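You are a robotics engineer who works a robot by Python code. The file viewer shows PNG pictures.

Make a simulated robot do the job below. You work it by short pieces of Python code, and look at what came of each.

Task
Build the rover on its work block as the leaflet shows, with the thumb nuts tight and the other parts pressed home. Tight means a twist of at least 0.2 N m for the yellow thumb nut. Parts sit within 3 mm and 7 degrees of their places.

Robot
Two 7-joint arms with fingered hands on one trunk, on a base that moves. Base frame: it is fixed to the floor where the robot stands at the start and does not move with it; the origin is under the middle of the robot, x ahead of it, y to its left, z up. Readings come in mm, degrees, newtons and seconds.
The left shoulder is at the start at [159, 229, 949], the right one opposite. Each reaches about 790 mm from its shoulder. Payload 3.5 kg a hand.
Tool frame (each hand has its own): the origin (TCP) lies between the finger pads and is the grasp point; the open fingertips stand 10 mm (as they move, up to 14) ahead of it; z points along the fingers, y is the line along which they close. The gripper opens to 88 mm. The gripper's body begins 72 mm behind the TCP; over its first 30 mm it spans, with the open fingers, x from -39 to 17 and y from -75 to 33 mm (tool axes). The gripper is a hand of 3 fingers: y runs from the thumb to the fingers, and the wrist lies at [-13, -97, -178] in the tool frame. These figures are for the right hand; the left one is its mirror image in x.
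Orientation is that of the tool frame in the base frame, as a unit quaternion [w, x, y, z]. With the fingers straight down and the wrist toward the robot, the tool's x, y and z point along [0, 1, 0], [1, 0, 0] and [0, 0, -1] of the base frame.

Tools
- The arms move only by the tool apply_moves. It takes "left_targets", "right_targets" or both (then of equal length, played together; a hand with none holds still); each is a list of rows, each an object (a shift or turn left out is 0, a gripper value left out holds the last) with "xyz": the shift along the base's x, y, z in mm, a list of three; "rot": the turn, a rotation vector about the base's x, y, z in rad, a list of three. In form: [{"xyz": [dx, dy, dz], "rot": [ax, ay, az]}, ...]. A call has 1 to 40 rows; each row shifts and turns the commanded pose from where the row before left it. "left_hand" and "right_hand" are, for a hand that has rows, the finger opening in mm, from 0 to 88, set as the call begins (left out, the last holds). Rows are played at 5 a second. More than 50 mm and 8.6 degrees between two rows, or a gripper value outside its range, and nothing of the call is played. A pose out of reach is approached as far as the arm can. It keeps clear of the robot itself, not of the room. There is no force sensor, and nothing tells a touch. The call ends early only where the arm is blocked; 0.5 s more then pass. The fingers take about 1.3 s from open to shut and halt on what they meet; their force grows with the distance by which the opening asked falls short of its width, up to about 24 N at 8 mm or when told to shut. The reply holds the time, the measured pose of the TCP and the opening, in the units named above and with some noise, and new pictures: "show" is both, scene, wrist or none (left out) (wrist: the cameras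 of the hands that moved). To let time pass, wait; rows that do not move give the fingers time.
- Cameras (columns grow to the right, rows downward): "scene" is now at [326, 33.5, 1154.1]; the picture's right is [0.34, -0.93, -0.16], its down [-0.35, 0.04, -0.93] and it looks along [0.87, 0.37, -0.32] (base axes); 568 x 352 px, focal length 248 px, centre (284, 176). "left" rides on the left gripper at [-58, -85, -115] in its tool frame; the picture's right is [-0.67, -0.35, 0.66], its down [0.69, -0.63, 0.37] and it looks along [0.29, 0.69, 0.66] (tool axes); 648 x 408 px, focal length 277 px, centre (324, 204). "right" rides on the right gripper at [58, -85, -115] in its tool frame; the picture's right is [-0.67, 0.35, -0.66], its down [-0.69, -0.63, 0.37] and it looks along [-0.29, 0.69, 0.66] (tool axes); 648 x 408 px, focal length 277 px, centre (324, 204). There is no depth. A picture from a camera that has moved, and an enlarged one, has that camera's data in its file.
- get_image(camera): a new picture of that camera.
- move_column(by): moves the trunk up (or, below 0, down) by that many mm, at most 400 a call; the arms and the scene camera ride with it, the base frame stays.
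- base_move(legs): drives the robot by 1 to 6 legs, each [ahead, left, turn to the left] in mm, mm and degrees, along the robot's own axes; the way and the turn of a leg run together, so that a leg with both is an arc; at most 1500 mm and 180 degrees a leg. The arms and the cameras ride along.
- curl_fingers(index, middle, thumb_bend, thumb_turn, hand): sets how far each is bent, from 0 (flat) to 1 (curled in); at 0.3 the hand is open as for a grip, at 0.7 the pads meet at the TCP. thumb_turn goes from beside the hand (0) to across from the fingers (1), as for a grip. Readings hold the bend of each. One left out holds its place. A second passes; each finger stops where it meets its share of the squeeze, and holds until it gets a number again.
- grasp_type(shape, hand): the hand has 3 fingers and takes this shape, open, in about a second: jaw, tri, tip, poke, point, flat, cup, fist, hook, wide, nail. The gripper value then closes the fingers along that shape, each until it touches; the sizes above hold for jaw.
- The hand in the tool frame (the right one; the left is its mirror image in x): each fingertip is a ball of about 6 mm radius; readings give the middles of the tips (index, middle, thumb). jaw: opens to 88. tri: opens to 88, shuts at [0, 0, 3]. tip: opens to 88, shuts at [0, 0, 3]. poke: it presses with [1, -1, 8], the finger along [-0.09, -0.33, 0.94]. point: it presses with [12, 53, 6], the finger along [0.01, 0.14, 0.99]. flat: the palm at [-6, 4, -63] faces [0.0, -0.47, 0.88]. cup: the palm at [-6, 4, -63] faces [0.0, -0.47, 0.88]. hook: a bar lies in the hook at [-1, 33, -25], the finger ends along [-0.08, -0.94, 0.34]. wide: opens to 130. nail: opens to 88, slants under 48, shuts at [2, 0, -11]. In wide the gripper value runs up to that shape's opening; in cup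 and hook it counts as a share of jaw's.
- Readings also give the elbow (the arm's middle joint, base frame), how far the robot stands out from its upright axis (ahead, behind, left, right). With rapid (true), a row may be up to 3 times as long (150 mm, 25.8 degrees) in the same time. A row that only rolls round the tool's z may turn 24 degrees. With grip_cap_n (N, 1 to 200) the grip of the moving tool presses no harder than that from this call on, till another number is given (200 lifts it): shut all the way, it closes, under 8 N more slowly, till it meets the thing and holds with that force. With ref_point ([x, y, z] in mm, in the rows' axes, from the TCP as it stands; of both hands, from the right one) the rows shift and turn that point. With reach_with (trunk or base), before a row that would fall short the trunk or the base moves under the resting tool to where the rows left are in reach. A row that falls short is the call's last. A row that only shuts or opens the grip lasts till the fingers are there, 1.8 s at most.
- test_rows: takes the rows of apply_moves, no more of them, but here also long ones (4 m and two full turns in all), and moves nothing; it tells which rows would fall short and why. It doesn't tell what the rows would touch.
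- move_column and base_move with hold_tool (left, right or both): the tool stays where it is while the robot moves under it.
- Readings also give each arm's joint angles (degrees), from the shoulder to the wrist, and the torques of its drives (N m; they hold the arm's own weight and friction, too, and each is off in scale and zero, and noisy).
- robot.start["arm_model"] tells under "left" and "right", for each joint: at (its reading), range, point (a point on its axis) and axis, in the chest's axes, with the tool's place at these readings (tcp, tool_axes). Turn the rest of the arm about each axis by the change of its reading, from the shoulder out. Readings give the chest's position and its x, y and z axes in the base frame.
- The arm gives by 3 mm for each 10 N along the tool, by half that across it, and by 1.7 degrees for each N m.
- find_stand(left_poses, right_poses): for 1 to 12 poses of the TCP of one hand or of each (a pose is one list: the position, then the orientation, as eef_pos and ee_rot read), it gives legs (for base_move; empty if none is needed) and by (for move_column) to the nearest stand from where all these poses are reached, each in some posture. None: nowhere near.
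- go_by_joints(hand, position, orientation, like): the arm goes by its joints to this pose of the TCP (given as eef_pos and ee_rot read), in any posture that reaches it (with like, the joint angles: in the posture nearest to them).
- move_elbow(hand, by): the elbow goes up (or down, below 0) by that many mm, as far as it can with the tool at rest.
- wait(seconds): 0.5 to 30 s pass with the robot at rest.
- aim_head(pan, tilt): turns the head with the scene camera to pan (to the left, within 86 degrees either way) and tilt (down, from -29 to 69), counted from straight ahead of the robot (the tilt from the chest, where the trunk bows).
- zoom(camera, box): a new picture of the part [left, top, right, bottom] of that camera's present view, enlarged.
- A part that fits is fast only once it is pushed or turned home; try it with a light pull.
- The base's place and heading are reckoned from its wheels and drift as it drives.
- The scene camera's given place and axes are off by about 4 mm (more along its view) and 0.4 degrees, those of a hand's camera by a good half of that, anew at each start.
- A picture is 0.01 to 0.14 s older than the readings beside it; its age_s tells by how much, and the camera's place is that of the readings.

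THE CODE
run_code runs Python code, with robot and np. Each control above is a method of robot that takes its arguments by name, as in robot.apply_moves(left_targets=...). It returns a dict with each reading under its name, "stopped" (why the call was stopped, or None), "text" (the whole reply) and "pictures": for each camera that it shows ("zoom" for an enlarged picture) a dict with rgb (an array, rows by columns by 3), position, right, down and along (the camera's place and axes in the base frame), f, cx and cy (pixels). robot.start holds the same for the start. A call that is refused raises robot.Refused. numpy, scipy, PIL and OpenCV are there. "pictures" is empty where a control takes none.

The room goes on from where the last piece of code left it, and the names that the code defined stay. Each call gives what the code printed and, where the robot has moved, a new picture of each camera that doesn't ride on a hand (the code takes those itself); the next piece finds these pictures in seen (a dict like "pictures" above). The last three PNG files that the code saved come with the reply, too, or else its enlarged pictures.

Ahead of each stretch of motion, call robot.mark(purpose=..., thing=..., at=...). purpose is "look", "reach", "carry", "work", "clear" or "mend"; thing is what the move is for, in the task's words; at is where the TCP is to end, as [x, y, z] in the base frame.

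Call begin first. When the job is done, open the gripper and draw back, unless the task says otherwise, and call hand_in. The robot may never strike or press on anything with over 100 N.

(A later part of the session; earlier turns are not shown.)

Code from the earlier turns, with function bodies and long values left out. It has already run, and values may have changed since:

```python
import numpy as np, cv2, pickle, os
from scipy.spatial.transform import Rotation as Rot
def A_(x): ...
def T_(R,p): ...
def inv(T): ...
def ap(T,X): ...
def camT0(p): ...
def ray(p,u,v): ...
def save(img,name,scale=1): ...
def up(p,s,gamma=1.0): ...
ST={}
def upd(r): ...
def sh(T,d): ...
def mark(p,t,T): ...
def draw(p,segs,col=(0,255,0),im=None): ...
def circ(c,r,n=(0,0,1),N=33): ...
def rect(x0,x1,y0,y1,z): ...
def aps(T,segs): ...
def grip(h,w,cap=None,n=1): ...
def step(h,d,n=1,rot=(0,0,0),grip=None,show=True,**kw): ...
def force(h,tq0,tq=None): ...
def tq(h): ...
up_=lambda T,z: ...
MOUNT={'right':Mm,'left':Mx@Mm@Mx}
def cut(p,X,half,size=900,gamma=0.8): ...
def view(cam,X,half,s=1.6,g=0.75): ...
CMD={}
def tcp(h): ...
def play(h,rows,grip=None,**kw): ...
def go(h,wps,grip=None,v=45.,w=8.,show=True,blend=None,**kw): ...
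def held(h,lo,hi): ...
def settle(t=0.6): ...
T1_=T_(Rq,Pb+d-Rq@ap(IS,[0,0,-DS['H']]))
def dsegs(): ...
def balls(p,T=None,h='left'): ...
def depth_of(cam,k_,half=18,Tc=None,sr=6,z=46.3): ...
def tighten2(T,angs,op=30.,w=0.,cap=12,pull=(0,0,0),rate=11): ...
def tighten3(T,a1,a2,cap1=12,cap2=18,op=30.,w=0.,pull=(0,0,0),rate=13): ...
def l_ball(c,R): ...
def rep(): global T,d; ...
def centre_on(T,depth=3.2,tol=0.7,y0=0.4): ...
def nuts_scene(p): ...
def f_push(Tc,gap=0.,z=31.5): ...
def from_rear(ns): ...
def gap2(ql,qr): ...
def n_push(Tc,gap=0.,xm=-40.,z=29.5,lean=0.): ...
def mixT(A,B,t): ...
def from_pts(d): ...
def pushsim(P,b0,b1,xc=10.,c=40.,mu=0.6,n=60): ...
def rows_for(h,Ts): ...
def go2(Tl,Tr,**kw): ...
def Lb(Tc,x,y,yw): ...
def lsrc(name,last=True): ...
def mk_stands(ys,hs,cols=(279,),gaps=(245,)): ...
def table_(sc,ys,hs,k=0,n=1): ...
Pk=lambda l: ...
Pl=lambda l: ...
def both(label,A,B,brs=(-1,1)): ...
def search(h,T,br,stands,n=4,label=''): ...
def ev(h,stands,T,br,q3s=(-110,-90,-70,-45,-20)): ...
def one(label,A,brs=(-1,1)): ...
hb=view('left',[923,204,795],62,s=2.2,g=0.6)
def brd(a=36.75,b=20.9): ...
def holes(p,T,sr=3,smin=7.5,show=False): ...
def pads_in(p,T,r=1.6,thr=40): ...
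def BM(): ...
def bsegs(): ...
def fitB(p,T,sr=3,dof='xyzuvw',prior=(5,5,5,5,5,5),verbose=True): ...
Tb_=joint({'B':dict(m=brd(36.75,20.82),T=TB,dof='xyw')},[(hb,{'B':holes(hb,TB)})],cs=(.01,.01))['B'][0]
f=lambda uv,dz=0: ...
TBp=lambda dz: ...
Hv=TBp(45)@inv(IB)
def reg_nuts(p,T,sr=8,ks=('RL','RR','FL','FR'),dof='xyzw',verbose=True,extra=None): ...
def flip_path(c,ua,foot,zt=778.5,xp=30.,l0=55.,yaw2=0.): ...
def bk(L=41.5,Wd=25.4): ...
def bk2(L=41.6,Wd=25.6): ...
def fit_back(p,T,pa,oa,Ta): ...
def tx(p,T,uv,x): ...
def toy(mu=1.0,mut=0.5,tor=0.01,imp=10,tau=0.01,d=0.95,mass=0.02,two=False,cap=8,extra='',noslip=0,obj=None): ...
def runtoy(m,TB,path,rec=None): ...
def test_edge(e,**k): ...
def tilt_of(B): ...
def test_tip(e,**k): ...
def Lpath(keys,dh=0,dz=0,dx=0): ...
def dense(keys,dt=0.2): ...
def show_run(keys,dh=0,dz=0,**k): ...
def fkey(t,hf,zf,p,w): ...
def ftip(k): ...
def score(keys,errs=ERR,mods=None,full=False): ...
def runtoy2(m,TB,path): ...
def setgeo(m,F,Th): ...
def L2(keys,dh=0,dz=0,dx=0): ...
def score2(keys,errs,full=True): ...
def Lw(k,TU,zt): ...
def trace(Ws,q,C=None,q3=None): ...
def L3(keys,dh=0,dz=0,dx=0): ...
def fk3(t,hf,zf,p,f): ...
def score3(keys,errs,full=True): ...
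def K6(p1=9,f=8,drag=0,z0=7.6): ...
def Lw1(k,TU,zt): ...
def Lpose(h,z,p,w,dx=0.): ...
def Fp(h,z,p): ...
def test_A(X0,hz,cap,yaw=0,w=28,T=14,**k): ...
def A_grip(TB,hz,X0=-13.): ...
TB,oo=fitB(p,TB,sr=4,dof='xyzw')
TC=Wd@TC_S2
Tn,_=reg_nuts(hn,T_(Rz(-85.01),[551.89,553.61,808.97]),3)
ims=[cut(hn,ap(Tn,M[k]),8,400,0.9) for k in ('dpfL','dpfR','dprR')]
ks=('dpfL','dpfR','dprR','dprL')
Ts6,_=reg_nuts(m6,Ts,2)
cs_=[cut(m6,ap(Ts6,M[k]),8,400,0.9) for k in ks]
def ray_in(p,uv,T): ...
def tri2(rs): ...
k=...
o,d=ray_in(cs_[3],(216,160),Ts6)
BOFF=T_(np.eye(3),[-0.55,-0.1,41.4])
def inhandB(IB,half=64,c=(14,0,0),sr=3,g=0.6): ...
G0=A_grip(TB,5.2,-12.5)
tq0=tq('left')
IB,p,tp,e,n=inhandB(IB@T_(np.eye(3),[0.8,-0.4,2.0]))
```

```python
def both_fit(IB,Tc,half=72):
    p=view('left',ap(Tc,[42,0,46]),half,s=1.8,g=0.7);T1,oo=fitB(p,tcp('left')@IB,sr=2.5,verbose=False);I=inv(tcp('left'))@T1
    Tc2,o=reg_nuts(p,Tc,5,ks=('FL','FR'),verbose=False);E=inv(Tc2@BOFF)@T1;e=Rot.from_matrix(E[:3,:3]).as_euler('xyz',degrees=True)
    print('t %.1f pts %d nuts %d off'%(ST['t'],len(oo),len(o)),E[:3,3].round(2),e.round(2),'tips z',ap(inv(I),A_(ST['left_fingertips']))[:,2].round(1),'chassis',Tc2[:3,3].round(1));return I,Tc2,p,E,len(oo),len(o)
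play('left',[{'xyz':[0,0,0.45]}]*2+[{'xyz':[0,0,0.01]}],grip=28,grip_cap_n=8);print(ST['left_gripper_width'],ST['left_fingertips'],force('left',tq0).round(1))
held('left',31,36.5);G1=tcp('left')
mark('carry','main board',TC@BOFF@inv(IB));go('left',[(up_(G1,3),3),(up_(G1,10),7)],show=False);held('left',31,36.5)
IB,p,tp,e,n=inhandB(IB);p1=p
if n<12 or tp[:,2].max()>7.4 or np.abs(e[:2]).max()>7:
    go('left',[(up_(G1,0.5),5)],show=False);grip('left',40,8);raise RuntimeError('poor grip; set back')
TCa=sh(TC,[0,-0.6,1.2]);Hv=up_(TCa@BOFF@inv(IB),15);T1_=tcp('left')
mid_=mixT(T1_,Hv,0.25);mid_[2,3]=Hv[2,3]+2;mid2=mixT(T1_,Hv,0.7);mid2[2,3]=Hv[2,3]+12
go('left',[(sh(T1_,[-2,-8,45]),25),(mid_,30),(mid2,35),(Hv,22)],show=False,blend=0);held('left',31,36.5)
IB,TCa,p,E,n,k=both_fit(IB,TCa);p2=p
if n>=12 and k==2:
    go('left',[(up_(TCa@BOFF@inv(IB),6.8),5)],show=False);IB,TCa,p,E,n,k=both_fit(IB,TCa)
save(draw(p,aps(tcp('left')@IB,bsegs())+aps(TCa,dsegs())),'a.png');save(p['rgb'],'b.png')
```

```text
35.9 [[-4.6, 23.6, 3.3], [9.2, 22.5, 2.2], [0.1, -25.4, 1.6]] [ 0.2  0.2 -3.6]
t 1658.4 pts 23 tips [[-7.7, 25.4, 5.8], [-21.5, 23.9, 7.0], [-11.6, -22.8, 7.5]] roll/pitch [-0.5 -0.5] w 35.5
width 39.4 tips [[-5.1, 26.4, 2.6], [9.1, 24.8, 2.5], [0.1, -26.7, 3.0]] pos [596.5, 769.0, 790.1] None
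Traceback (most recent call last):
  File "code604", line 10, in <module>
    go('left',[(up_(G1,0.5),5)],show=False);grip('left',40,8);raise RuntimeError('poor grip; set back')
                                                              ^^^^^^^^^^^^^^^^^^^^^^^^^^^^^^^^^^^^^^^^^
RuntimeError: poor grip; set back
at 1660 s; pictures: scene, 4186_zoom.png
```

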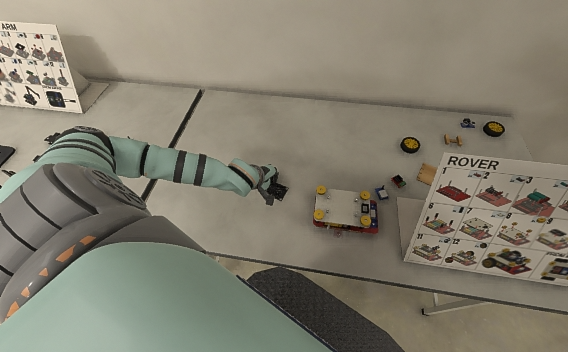

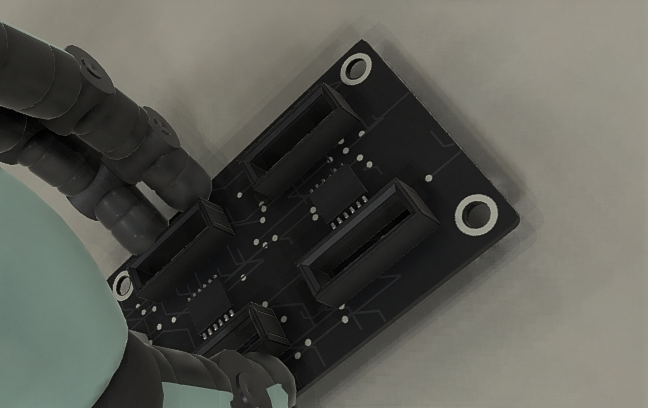

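```python
p=view('left',ap(TB,[14,0,0]),64,s=1.6,g=0.6);TB,oo=fitB(p,TB,sr=4,dof='xyzw',verbose=False);print(ap(inv(TB)@tcp('left'),A_(ST['left_fingertips'])).round(1),force('left',tq0).round(1))
lat=ap(inv(TB),tcp('left')[:3,3]);print(lat)
mark('reach','main board',G0);step('left',A_([0,0,-2.2]),1,show=False);settle(0.2);F=force('left',tq0);print(F.round(1))
if F[2]>-4: step('left',A_([0,0,-0.9]),1,show=False);print(force('left',tq0).round(1))
grip('left',26,13,n=4);print(force('left',tq0).round(1));IB,p,tp,e,n=inhandB(inv(tcp('left'))@TB);I0=IB.copy()
G1=tcp('left');mark('carry','main board',TC@BOFF@inv(IB));go('left',[(up_(G1,4),4),(up_(G1,9),5)],show=False,grip=28,grip_cap_n=7)
def side(I): return ap(I,A_([[-14,17.9,7],[-12.5,-17.9,7]]))[:,2]
IB,p,tp,e,n=inhandB(IB);Ia=IB.copy();ta=ST['t'];upd(robot.wait(seconds=0.8));IB,p,tp,e,n=inhandB(IB)
rate=(side(IB)-side(Ia))/(ST['t']-ta);print('socket tops in tool z',side(I0).round(2),side(Ia).round(2),side(IB).round(2),'rate',rate.round(3))
if n<12 or rate.max()>0.13 or np.abs(e[:2]).max()>7 or not 31<ST['left_gripper_width']<36.5:
    go('left',[(up_(G1,2),5)],show=False);grip('left',40,8);raise RuntimeError('poor grip; set back')
TCa=sh(TC,[0,-0.6,1.2]);Hv=up_(TCa@BOFF@inv(IB),15);T1_=tcp('left')
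mid_=mixT(T1_,Hv,0.25);mid_[2,3]=Hv[2,3]+2;mid2=mixT(T1_,Hv,0.7);mid2[2,3]=Hv[2,3]+12
go('left',[(sh(T1_,[-2,-8,45]),25),(mid_,30),(mid2,35),(Hv,22)],show=False,blend=0);held('left',31,36.5)
IB,TCa,p,E,n,k=both_fit(IB,TCa);p2=p;print(side(IB).round(2))
if n>=12 and k==2:
    go('left',[(up_(TCa@BOFF@inv(IB),6.8),5)],show=False);IB,TCa,p,E,n,k=both_fit(IB,TCa);print(side(IB).round(2))
save(draw(p,aps(tcp('left')@IB,bsegs())+aps(TCa,dsegs())),'a.png');save(p['rgb'],'b.png')
```

```text
[[ -6.9  25.7   6.5]
 [-21.   23.8   6.6]
 [-10.7 -27.5   6.1]] [ 0.5 -0.2 -4.2]
[-11.31  -0.78   9.08]
[-1.1  0.5 -7.9]
width 35.1 tips [[-4.8, 23.5, 2.9], [9.0, 22.8, 3.1], [0.1, -24.2, 2.6]] pos [598.7, 769.9, 790.4] None
[ -0.2  -0.9 -10.1]
t 1662.2 pts 22 tips [[-7.7, 24.7, 6.1], [-21.4, 23.5, 5.9], [-10.8, -23.1, 6.1]] roll/pitch [-0.4  0. ] w 35.1
t 1663.1 pts 23 tips [[-7.4, 25.5, 5.0], [-21.5, 23.5, 6.7], [-9.7, -23.7, 6.4]] roll/pitch [-1.  -0.9] w 33.3
t 1663.9 pts 23 tips [[-7.2, 25.7, 5.0], [-21.3, 23.6, 6.5], [-10.7, -23.8, 5.8]] roll/pitch [-0.6 -0. ] w 32.9
socket tops in tool z [2.   1.78] [2.55 1.9 ] [2.49 2.11] rate [-0.08  0.26]
width 39.6 tips [[-4.2, 26.9, 4.3], [8.7, 24.9, 2.8], [0.0, -26.8, 2.9]] pos [597.2, 770.5, 791.1] None
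Traceback (most recent call last):
  File "code605", line 11, in <module>
    go('left',[(up_(G1,2),5)],show=False);grip('left',40,8);raise RuntimeError('poor grip; set back')
                                                            ^^^^^^^^^^^^^^^^^^^^^^^^^^^^^^^^^^^^^^^^^
RuntimeError: poor grip; set back
at 1666 s; pictures: scene, 4196_zoom.png, 4200_zoom.png, 4203_zoom.png
```

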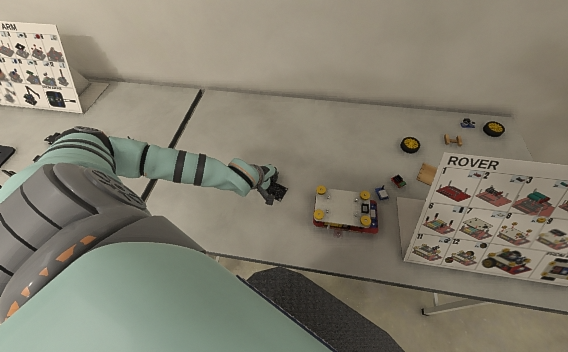

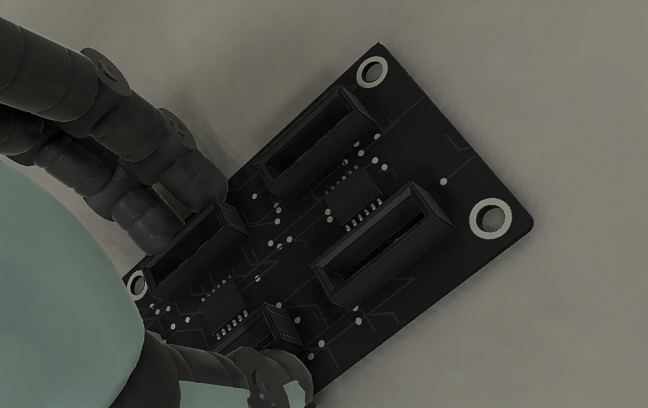

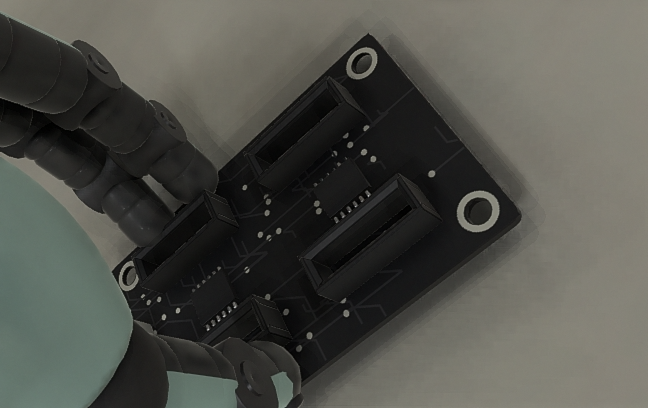

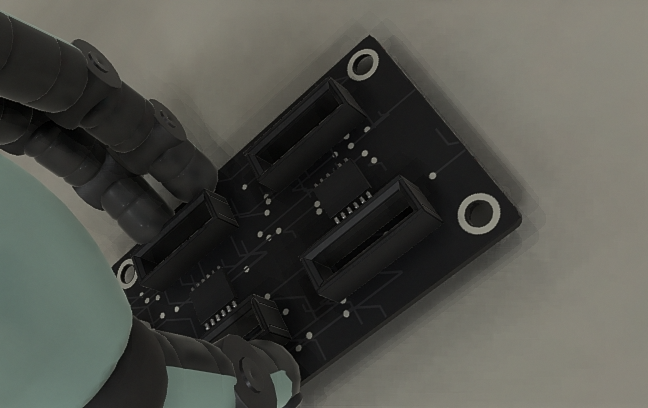

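```python
def _attach(p):
    h=p['cam']
    if h in CMD:
        Tc=CMD[h]@MOUNT[h];T0=camT0(p)
        if np.linalg.norm(Tc[:3,3]-T0[:3,3])<3.5: p['W']=Tc@inv(T0) if RIGID[0] else T_(np.eye(3),Tc[:3,3]-T0[:3,3])
    return p
RIGID=[False]
p=view('left',ap(TB,[14,0,0]),64,s=1.6,g=0.6);TB,oo=fitB(p,TB,sr=4,dof='xyzw',verbose=False);print(ap(inv(TB)@tcp('left'),A_(ST['left_fingertips'])).round(1),force('left',tq0).round(1))
lat=ap(inv(TB),tcp('left')[:3,3]);print(lat);assert abs(lat[0]+12)<2
mark('reach','main board',G0);step('left',A_([0,0,-1.8]),1,show=False);settle(0.2);F=force('left',tq0);print(F.round(1))
if F[2]>-4.5: step('left',A_([0,0,-0.9]),1,show=False);print(force('left',tq0).round(1))
grip('left',26,13,n=3);G1=tcp('left');RIGID[0]=True;mark('carry','main board',TC@BOFF@inv(IB));go('left',[(up_(G1,4),4),(up_(G1,10),6)],show=False,grip=28,grip_cap_n=7)
IB,p,tp,e,n=inhandB(IB);print(side(IB).round(2))
if n<12 or side(IB).max()>3.1 or np.abs(e[:2]).max()>7 or not 31<ST['left_gripper_width']<36.5:
    go('left',[(up_(G1,2),5)],show=False);grip('left',40,8);raise RuntimeError('poor grip; set back')
TCa=sh(TC,[0,-0.6,1.2]);Hv=up_(TCa@BOFF@inv(IB),15);T1_=tcp('left')
mid_=mixT(T1_,Hv,0.25);mid_[2,3]=Hv[2,3]+2;mid2=mixT(T1_,Hv,0.7);mid2[2,3]=Hv[2,3]+12
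go('left',[(sh(T1_,[-2,-8,45]),25),(mid_,30),(mid2,35),(Hv,22)],show=False,blend=0);held('left',31,36.5)
IB,TCa,p,E,n,k=both_fit(IB,TCa);p2=p;print(side(IB).round(2))
if n>=12 and k==2:
    go('left',[(up_(TCa@BOFF@inv(IB),6.8),5)],show=False);IB,TCa,p,E,n,k=both_fit(IB,TCa);print(side(IB).round(2))
save(draw(p,aps(tcp('left')@IB,bsegs())+aps(TCa,dsegs())),'a.png');save(p['rgb'],'b.png')
```

```text
[[ -7.7  28.3   4.7]
 [-20.5  25.7   6.2]
 [ -9.8 -25.6   6.1]] [ 1.  -0.4 -5.1]
[-10.86   1.21   8.99]
[  0.2   0.3 -10. ]
width 34.5 tips [[-5.0, 23.8, 3.0], [9.7, 23.6, 2.6], [0.7, -25.8, 3.3]] pos [597.4, 770.4, 790.9] None
t 1668.5 pts 23 tips [[-6.8, 25.3, 5.4], [-21.4, 23.4, 5.9], [-10.2, -23.2, 5.4]] roll/pitch [-1.  -0.6] w 32.8
[2.47 1.81]
t 1671.3 pts 23 nuts 2 off [-0.09 -0.94 16.5 ] [1.   0.29 1.3 ] tips z [6.2 6.6 7. ] chassis [552.1 551.7 809. ]
[2.5  2.46]
t 1672.2 pts 22 nuts 2 off [-0.08  0.18  6.22] [0.02 0.03 0.21] tips z [6.1 6.6 7. ] chassis [551.9 551.6 809.6]
[2.48 2.45]
at 1672 s; pictures: scene, a.png, b.png
```

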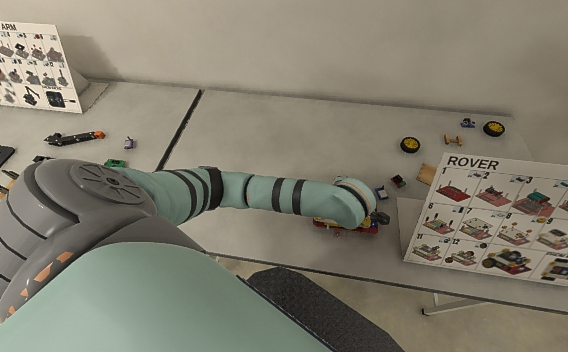

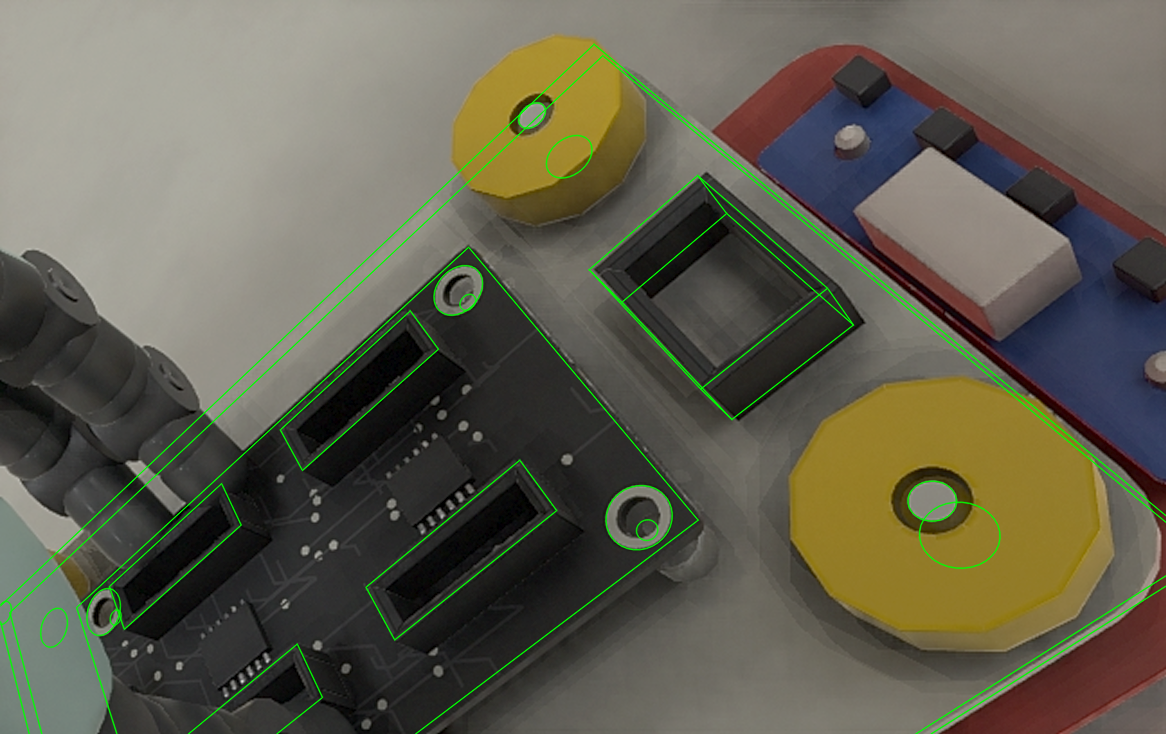

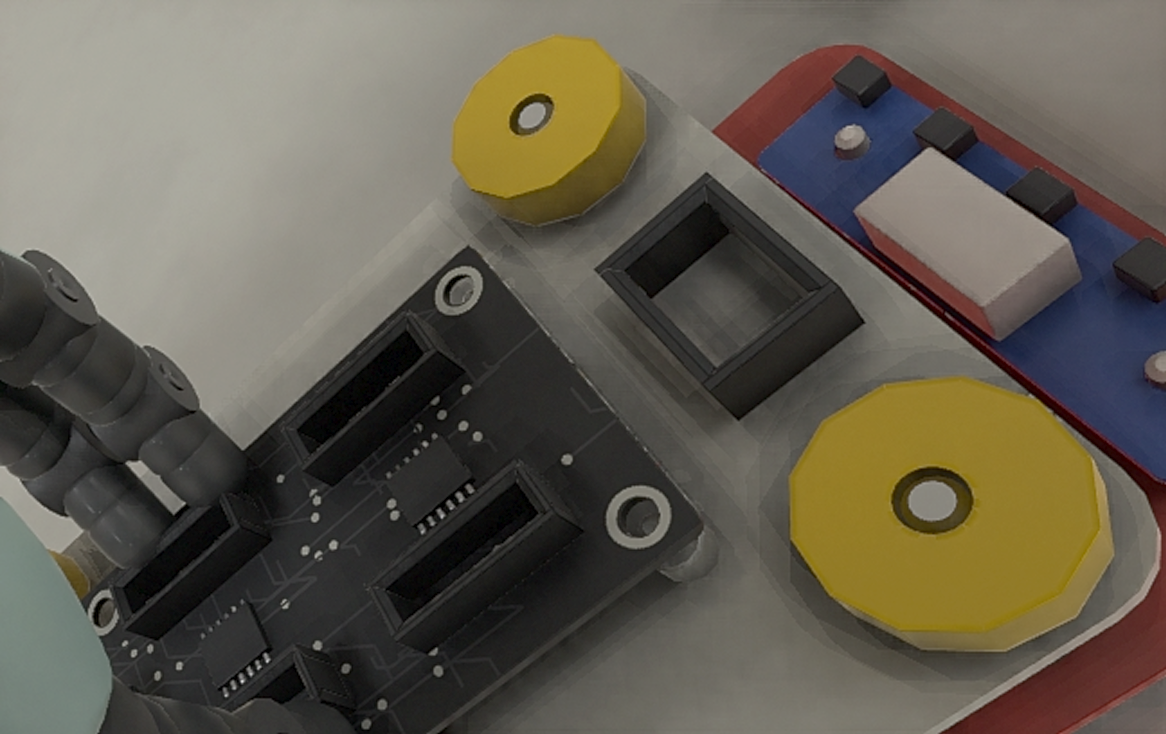

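```python
tq0=tq('left');step('left',[0,0,-4.6],2,show=False);F=force('left',tq0);print(F.round(1))
IB,TCa,p,E,n,k=both_fit(IB,TCa)
if F[2]>-4 and E[2,3]>0.8:
    step('left',[0,0,-min(E[2,3],2.2)],1,show=False);F=force('left',tq0);print(F.round(1));IB,TCa,p,E,n,k=both_fit(IB,TCa)
save(p['rgb'],'b.png')
```

```text
[ 1.4  0.2 -0.7]
t 1673.0 pts 22 nuts 2 off [-0.39  0.31  1.04] [ 0.43  0.9  -0.15] tips z [6.8 6.8 7.9] chassis [551.6 551.8 809.7]
[ 0.7  1.2 -0.6]
t 1673.5 pts 22 nuts 2 off [-0.37  0.33  0.36] [ 0.23 -0.07 -0.01] tips z [6.7 6.5 7.7] chassis [551.5 551.7 809.7]
at 1673 s; pictures: scene, b.png
```

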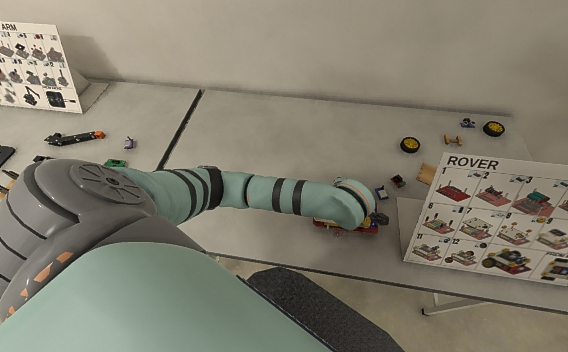

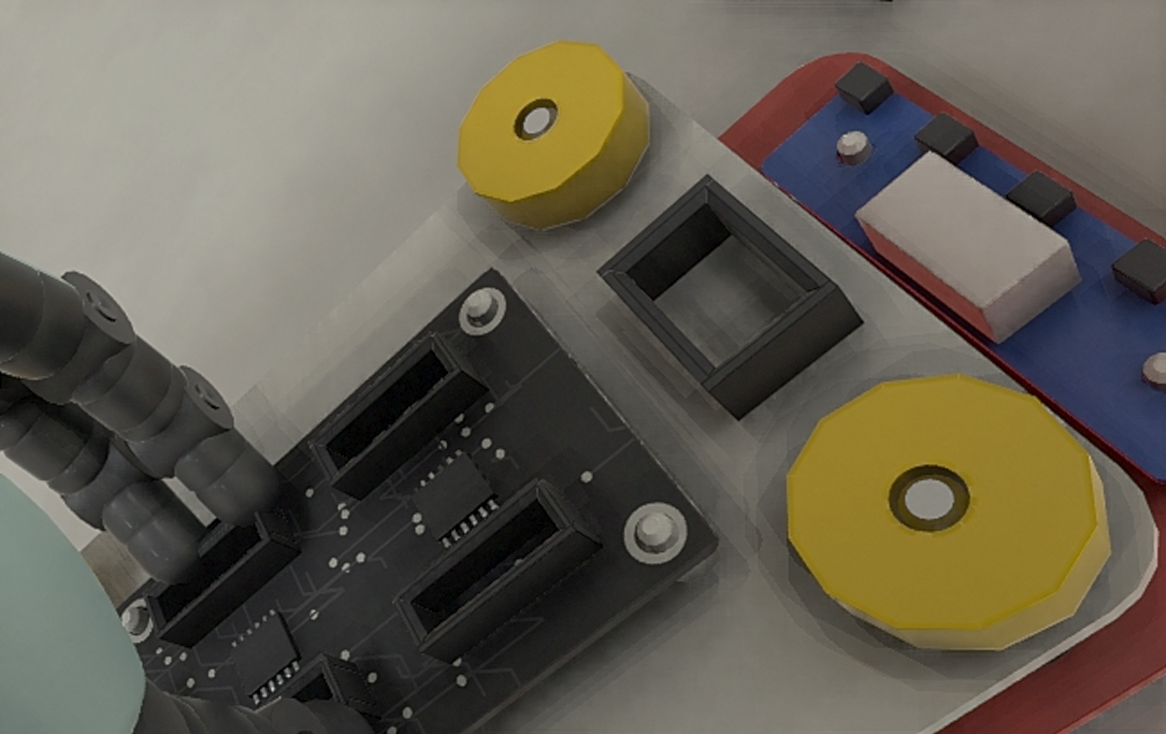

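```python
mark('work','main board (press it home)',up_(tcp('left'),-4));Tp0=tcp('left');tot=0
for dz in (3.0,2.0,1.5,1.2):
    step('left',[0,0,-dz],1,show=False);tot+=dz;F=force('left',tq0);print(tot,F.round(1),ST['left_gripper_width'])
    if F[2]<-17: break
IB,TCa,p,E,n,k=both_fit(IB@T_(np.eye(3),[0,0,1.0]),TCa);pa_=p
step('left',[0,0,tot-0.8],1,show=False);print(force('left',tq0).round(1));IB,TCa,p,E,n,k=both_fit(IB,TCa);save(p['rgb'],'b.png')
```

```text
3.0 [ 1.3  1.2 -8.5] 31.4
5.0 [  1.9   0.3 -12.5] 31.7
6.5 [  3.2  -2.5 -16.9] 30.5
7.7 [  3.1  -0.4 -22. ] 30.5
t 1675.5 pts 2 nuts 2 off [-0.9   2.98 -7.35] [-5.5  -1.82 -2.24] tips z [8.8 8.7 5. ] chassis [551.5 551.5 810. ]
[ 2.1  0.8 -5.1]
t 1676.2 pts 20 nuts 2 off [-0.07  0.17  0.41] [-0.19  0.32 -0.05] tips z [7.  7.6 7.5] chassis [550.9 551.5 808.5]
at 1676 s; pictures: scene, b.png
```

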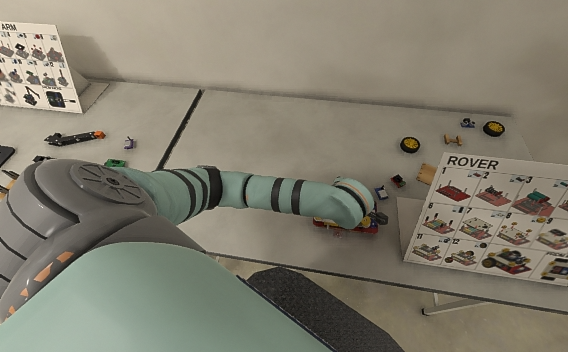

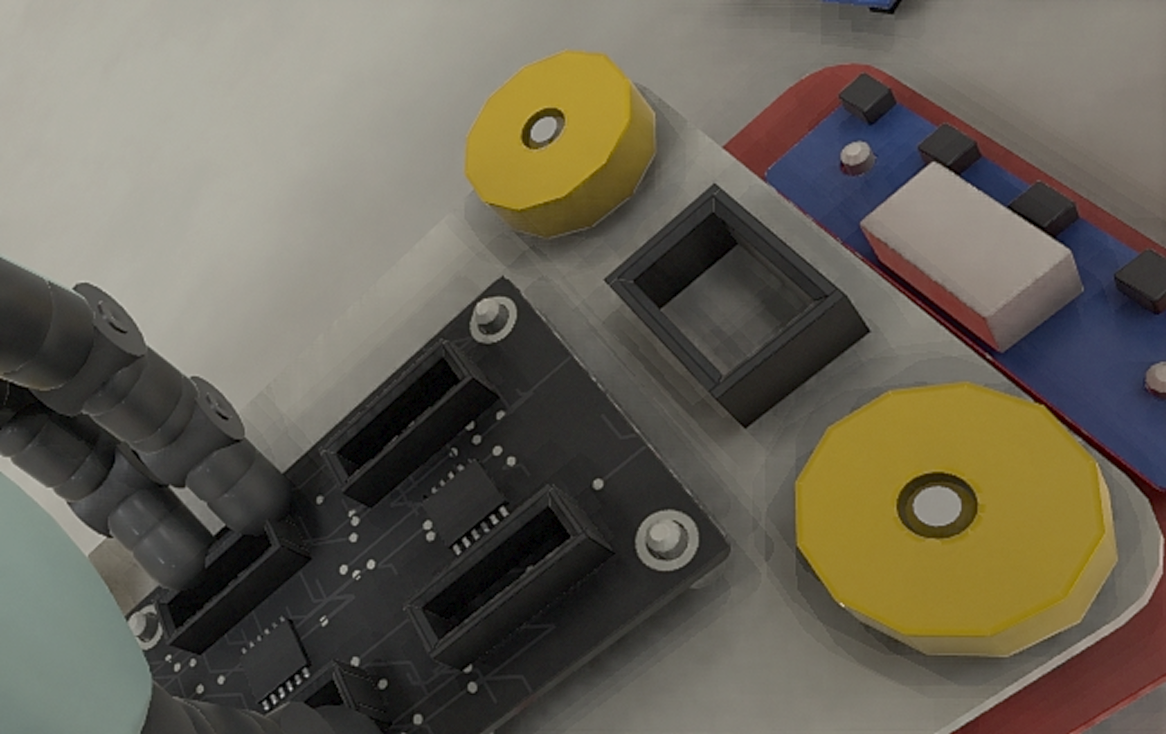

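```python
pb0=p;Tb0=tcp('left')@IB
for dz in (2.2,1.5):
    step('left',[0,0,dz],1,show=False);print(force('left',tq0).round(1),ST['left_gripper_width']);I_,TCa,p,E,n,k=both_fit(inv(tcp('left'))@up_(Tb0,0.5),TCa)
save(p['rgb'],'b.png')
```

```text
[0.1 2.2 0.1] 29.7
t 1676.7 pts 22 nuts 2 off [-0.09 -0.03  0.71] [-0.05  0.13 -0.09] tips z [8.2 7.7 6.7] chassis [551.9 551.2 809.8]
[-0.2  0.2 -3. ] 27.7
t 1677.5 pts 21 nuts 2 off [-0.06  0.01  0.54] [-0.12  0.22 -0.03] tips z [10.   9.8 10.5] chassis [551.3 551.2 809.5]
at 1677 s; pictures: scene, b.png
```

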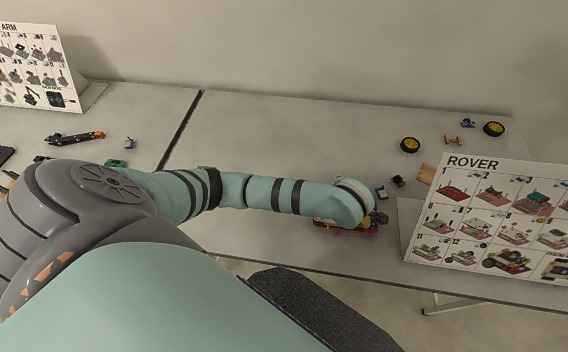

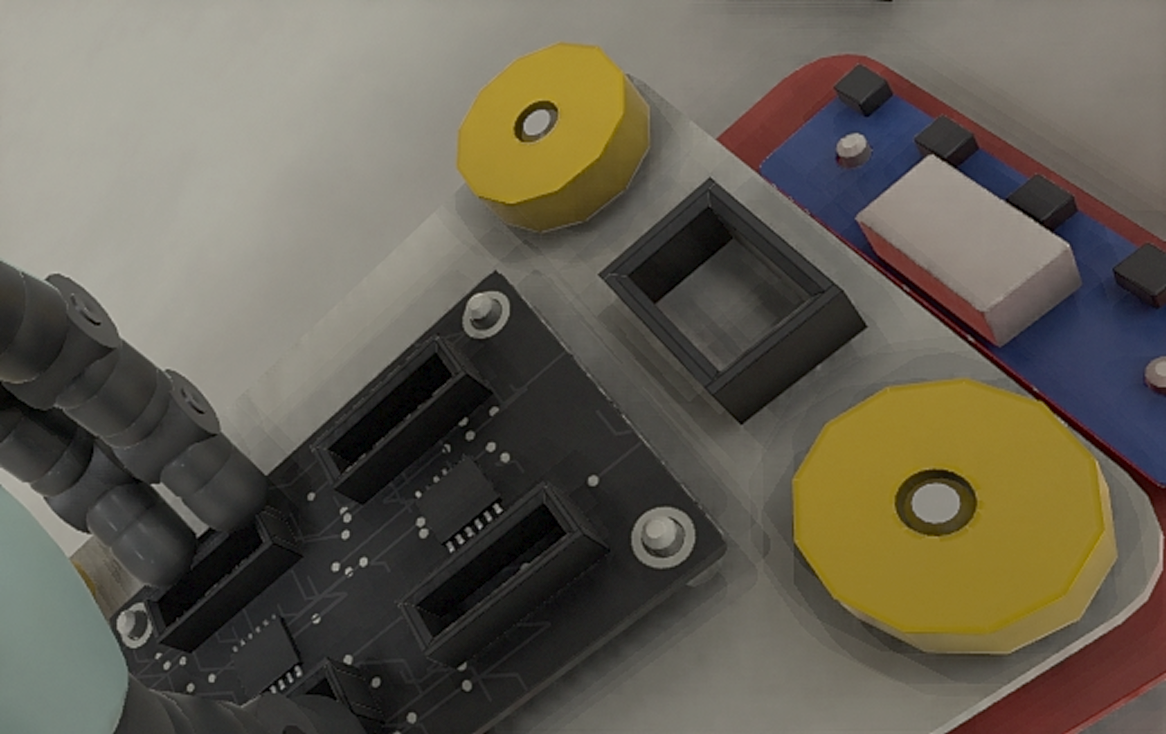

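```python
TBs=tcp('left')@I_;q=view('left',ap(TBs,[37,-21,-2]),14,s=2.2,g=0.55)
segs=[A_(rect(-41.98,41.98,-25.8,25.8,z_)) for z_ in (0,-2.0)];save(q['rgb'],'a.png')
q2=draw(q,aps(TBs,segs)+aps(TCa,[A_(circ([36.35,-21.05,39.6],3.7)),A_(circ([36.35,-21.05,34.4],3.7))]));save(q2,'b.png')
c_=cut(hb,ap(Tb_,[20,-25.8,-1]),8,700,0.8);save(draw(c_,aps(Tb_,[A_(rect(-41.98,41.98,-25.8,25.8,z_)) for z_ in (0,-2.0)])),'c.png')
```

```text
at 1677 s; pictures: a.png, b.png, c.png
```

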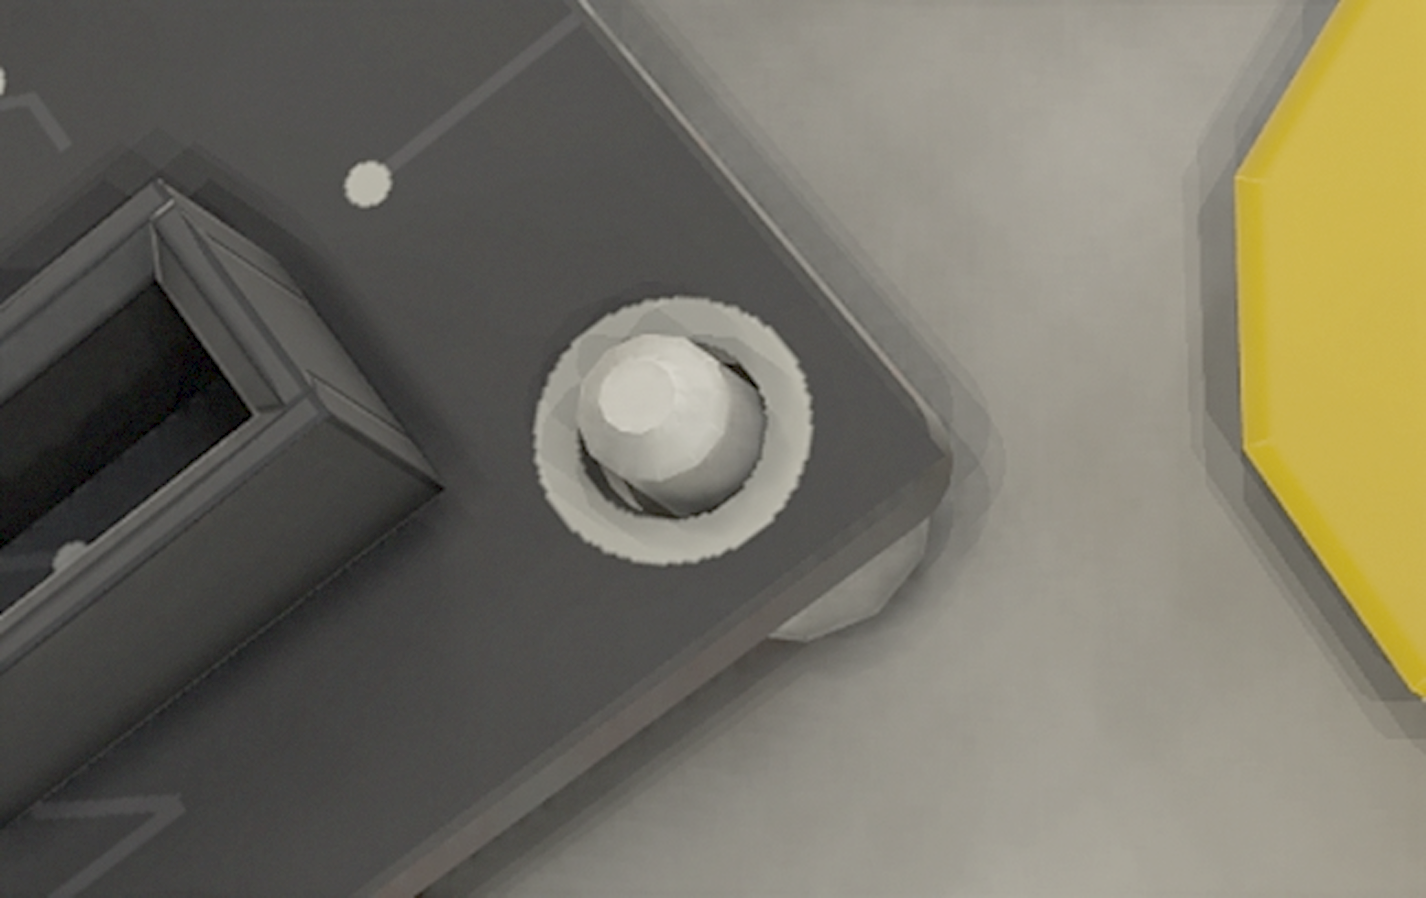

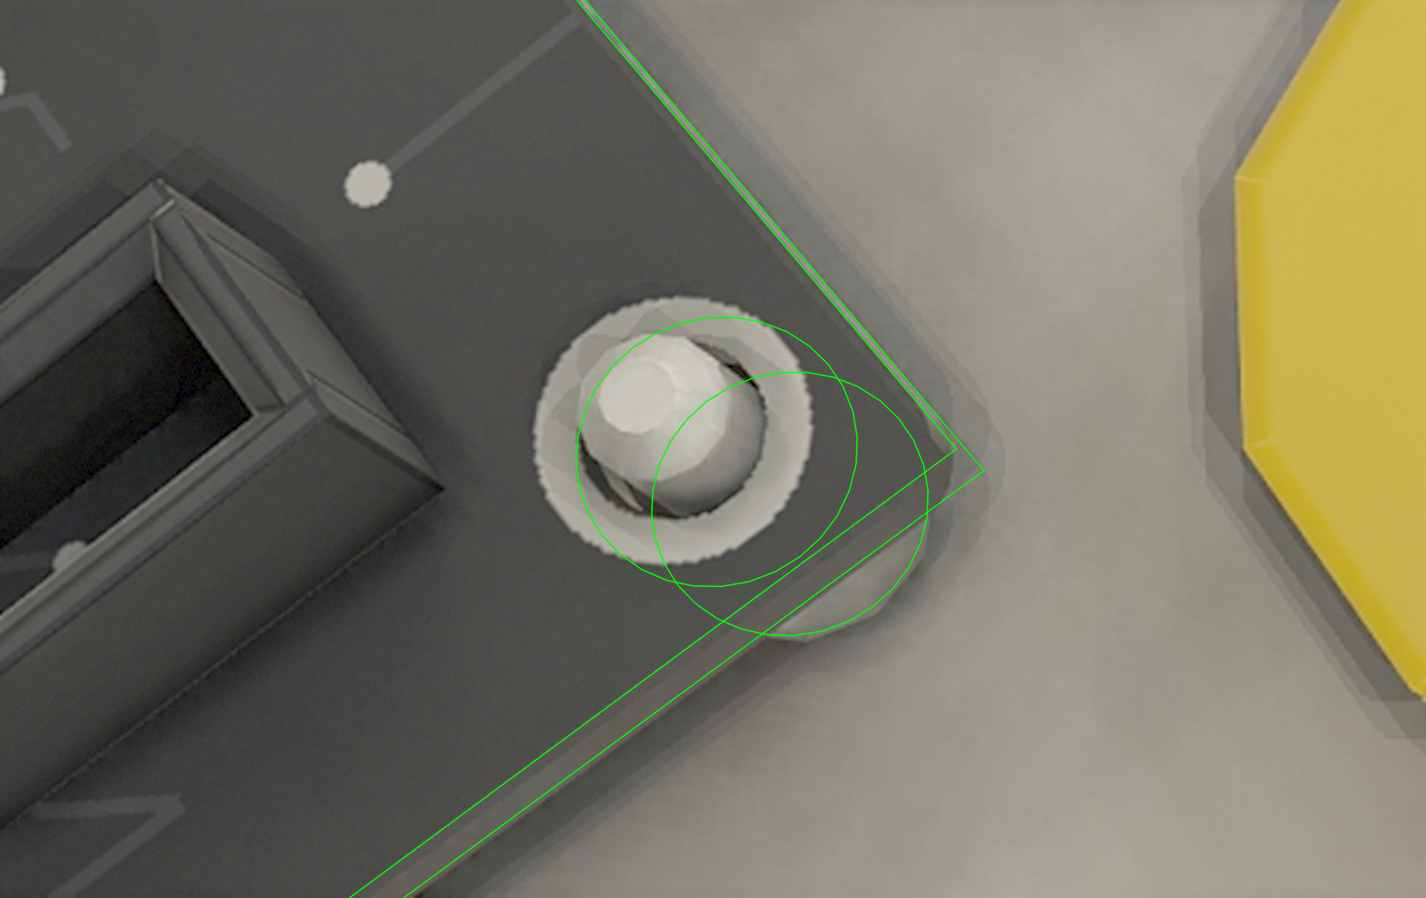

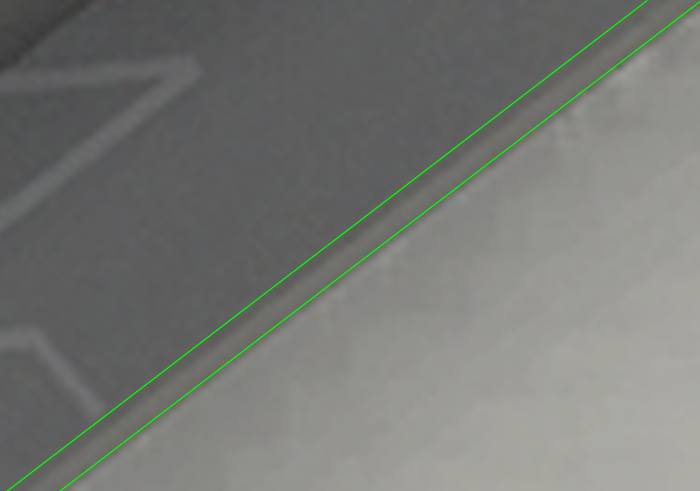

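```python
for n in ['go','play','rows_for','step','grip','shape','drive','byj','look','mark','held','armcheck','sim','test','show','view','pic','lean','down','pitch','rebase','force']:
    try:
        import io,contextlib
        b=io.StringIO()
        with contextlib.redirect_stdout(b): r_=lsrc(n)
        s=b.getvalue() or r_
        print(s[:420].rstrip()); print('--')
    except Exception as e: print(n,'ERR',e)
```

```text
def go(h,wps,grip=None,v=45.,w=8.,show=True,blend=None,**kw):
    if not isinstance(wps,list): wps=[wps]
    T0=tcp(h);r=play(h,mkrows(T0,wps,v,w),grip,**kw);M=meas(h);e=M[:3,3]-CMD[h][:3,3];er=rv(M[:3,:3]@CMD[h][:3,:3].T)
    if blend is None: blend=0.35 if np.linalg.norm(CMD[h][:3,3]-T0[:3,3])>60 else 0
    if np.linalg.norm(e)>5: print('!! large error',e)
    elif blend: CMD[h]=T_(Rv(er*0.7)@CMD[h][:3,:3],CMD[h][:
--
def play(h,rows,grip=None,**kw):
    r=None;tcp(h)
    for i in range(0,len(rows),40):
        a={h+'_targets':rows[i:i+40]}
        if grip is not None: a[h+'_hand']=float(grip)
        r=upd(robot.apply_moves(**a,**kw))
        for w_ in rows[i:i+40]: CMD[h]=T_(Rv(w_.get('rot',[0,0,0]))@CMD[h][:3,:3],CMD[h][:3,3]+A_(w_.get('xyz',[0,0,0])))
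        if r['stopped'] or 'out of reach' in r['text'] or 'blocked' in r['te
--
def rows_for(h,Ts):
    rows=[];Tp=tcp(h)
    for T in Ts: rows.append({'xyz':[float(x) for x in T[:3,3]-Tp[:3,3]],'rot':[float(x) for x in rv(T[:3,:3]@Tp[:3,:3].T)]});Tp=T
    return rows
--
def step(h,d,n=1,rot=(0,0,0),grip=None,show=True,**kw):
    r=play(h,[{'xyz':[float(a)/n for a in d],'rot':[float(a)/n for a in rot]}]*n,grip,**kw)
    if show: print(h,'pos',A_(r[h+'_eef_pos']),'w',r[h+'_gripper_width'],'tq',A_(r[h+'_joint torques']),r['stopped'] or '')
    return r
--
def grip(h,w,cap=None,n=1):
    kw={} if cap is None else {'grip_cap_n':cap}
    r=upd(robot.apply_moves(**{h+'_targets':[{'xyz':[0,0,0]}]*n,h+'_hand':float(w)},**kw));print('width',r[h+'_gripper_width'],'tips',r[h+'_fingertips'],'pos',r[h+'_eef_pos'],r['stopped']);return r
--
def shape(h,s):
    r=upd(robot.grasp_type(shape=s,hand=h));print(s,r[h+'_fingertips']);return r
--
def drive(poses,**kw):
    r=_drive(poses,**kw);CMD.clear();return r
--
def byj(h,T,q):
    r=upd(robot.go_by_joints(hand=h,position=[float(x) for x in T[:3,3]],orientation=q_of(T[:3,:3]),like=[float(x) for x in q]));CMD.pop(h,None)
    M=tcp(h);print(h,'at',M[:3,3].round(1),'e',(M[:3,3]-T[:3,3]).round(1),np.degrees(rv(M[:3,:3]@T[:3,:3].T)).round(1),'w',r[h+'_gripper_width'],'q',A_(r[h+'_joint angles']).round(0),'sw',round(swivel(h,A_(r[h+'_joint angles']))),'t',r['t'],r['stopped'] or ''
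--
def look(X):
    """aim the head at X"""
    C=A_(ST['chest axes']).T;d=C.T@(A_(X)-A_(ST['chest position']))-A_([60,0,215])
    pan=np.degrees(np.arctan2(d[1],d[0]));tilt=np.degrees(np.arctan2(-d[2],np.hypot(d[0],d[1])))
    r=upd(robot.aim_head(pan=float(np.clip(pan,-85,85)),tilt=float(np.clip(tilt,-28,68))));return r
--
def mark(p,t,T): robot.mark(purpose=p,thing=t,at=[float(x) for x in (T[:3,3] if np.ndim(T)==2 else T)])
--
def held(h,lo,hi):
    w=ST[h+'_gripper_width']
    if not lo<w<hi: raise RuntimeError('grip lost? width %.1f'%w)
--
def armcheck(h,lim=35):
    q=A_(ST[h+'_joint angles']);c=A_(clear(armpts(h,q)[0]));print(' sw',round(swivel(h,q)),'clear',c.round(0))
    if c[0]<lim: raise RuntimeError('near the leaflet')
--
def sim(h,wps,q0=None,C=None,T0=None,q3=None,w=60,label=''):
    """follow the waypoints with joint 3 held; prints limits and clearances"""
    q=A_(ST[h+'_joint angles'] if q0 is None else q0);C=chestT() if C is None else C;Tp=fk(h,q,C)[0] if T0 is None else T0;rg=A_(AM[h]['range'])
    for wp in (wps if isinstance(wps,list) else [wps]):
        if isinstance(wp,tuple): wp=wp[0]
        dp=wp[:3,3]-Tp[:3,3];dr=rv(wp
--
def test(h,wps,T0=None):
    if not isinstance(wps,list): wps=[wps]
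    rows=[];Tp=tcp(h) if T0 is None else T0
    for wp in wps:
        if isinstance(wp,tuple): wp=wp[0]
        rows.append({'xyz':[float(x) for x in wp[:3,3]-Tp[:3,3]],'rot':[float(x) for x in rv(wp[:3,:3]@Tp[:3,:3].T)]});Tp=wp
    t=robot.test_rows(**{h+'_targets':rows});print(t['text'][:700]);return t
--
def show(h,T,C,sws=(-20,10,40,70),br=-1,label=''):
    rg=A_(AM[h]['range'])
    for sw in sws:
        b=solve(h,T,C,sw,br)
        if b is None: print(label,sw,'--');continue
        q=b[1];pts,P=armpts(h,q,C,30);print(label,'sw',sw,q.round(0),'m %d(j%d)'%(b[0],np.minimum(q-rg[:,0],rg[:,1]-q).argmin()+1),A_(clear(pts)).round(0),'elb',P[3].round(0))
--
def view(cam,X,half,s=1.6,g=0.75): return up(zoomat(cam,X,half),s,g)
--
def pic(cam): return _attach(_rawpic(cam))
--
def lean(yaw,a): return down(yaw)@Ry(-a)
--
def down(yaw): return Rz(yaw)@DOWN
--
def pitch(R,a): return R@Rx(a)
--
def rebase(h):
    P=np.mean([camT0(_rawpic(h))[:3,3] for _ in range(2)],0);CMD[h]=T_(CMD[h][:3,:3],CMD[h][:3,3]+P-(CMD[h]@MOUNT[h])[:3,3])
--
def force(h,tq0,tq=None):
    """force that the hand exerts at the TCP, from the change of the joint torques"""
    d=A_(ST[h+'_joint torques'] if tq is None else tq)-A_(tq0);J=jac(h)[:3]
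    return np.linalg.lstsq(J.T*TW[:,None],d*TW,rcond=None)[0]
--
at 1677 s; pictures: none, as the robot has not moved
```

```python
def src_(n,k=900):
    b=io.StringIO()
    with contextlib.redirect_stdout(b): r_=lsrc(n)
    s=b.getvalue() or r_ or ''
    print(s[:k].rstrip()); print('--')
for n in ['solve','jpath','cur_stand','mk_stands','ev','table_','one','trace','clear','armpts','chestT']: src_(n,620)
```

```text
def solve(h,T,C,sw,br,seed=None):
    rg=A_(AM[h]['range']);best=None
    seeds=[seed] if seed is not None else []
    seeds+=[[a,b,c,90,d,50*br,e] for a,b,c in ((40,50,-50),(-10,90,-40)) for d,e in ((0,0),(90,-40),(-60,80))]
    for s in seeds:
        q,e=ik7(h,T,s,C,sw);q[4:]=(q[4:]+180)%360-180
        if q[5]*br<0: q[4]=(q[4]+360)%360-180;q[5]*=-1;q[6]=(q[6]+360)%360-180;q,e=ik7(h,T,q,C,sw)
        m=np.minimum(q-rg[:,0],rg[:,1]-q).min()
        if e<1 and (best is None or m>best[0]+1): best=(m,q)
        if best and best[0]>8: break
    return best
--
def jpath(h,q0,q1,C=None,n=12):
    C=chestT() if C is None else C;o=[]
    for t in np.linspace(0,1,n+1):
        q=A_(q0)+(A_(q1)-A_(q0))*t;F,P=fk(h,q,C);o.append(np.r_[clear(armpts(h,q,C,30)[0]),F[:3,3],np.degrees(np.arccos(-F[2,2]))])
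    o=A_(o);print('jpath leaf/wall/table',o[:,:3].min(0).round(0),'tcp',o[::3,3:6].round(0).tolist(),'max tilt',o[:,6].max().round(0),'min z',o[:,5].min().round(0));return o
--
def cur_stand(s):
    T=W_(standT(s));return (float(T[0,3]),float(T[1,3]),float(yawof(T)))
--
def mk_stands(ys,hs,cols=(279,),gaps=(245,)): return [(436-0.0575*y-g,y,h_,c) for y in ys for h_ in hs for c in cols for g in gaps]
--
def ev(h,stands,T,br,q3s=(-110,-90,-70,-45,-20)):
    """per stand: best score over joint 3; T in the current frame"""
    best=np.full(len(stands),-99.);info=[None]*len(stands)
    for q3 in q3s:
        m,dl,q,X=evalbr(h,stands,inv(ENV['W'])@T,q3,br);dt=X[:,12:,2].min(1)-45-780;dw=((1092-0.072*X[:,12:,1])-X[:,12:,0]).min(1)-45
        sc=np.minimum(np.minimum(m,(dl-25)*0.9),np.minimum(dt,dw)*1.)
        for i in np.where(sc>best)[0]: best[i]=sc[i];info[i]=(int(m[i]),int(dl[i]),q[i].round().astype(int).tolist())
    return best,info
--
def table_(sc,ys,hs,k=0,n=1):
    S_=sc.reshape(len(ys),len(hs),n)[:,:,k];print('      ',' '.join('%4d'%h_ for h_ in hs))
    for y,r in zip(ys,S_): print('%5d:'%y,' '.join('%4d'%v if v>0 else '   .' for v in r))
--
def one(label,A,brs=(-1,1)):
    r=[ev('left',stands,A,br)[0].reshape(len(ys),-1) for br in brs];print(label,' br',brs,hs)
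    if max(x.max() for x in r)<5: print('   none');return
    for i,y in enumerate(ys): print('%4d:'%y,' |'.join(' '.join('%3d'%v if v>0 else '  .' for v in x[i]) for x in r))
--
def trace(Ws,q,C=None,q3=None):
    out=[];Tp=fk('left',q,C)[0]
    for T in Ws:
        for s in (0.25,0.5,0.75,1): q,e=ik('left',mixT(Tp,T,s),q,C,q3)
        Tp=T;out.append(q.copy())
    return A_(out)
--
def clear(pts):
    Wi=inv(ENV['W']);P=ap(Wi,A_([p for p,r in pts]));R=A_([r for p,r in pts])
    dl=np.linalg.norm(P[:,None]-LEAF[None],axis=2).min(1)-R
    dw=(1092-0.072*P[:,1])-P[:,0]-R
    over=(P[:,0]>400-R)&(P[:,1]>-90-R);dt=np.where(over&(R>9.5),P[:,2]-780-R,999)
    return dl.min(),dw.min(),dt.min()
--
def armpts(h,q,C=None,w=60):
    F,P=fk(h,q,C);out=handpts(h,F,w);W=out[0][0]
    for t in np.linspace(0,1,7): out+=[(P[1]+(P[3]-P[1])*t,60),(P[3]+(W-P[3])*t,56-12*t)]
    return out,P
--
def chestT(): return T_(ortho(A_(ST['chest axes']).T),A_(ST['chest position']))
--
at 1677 s; pictures: none, as the robot has not moved
```

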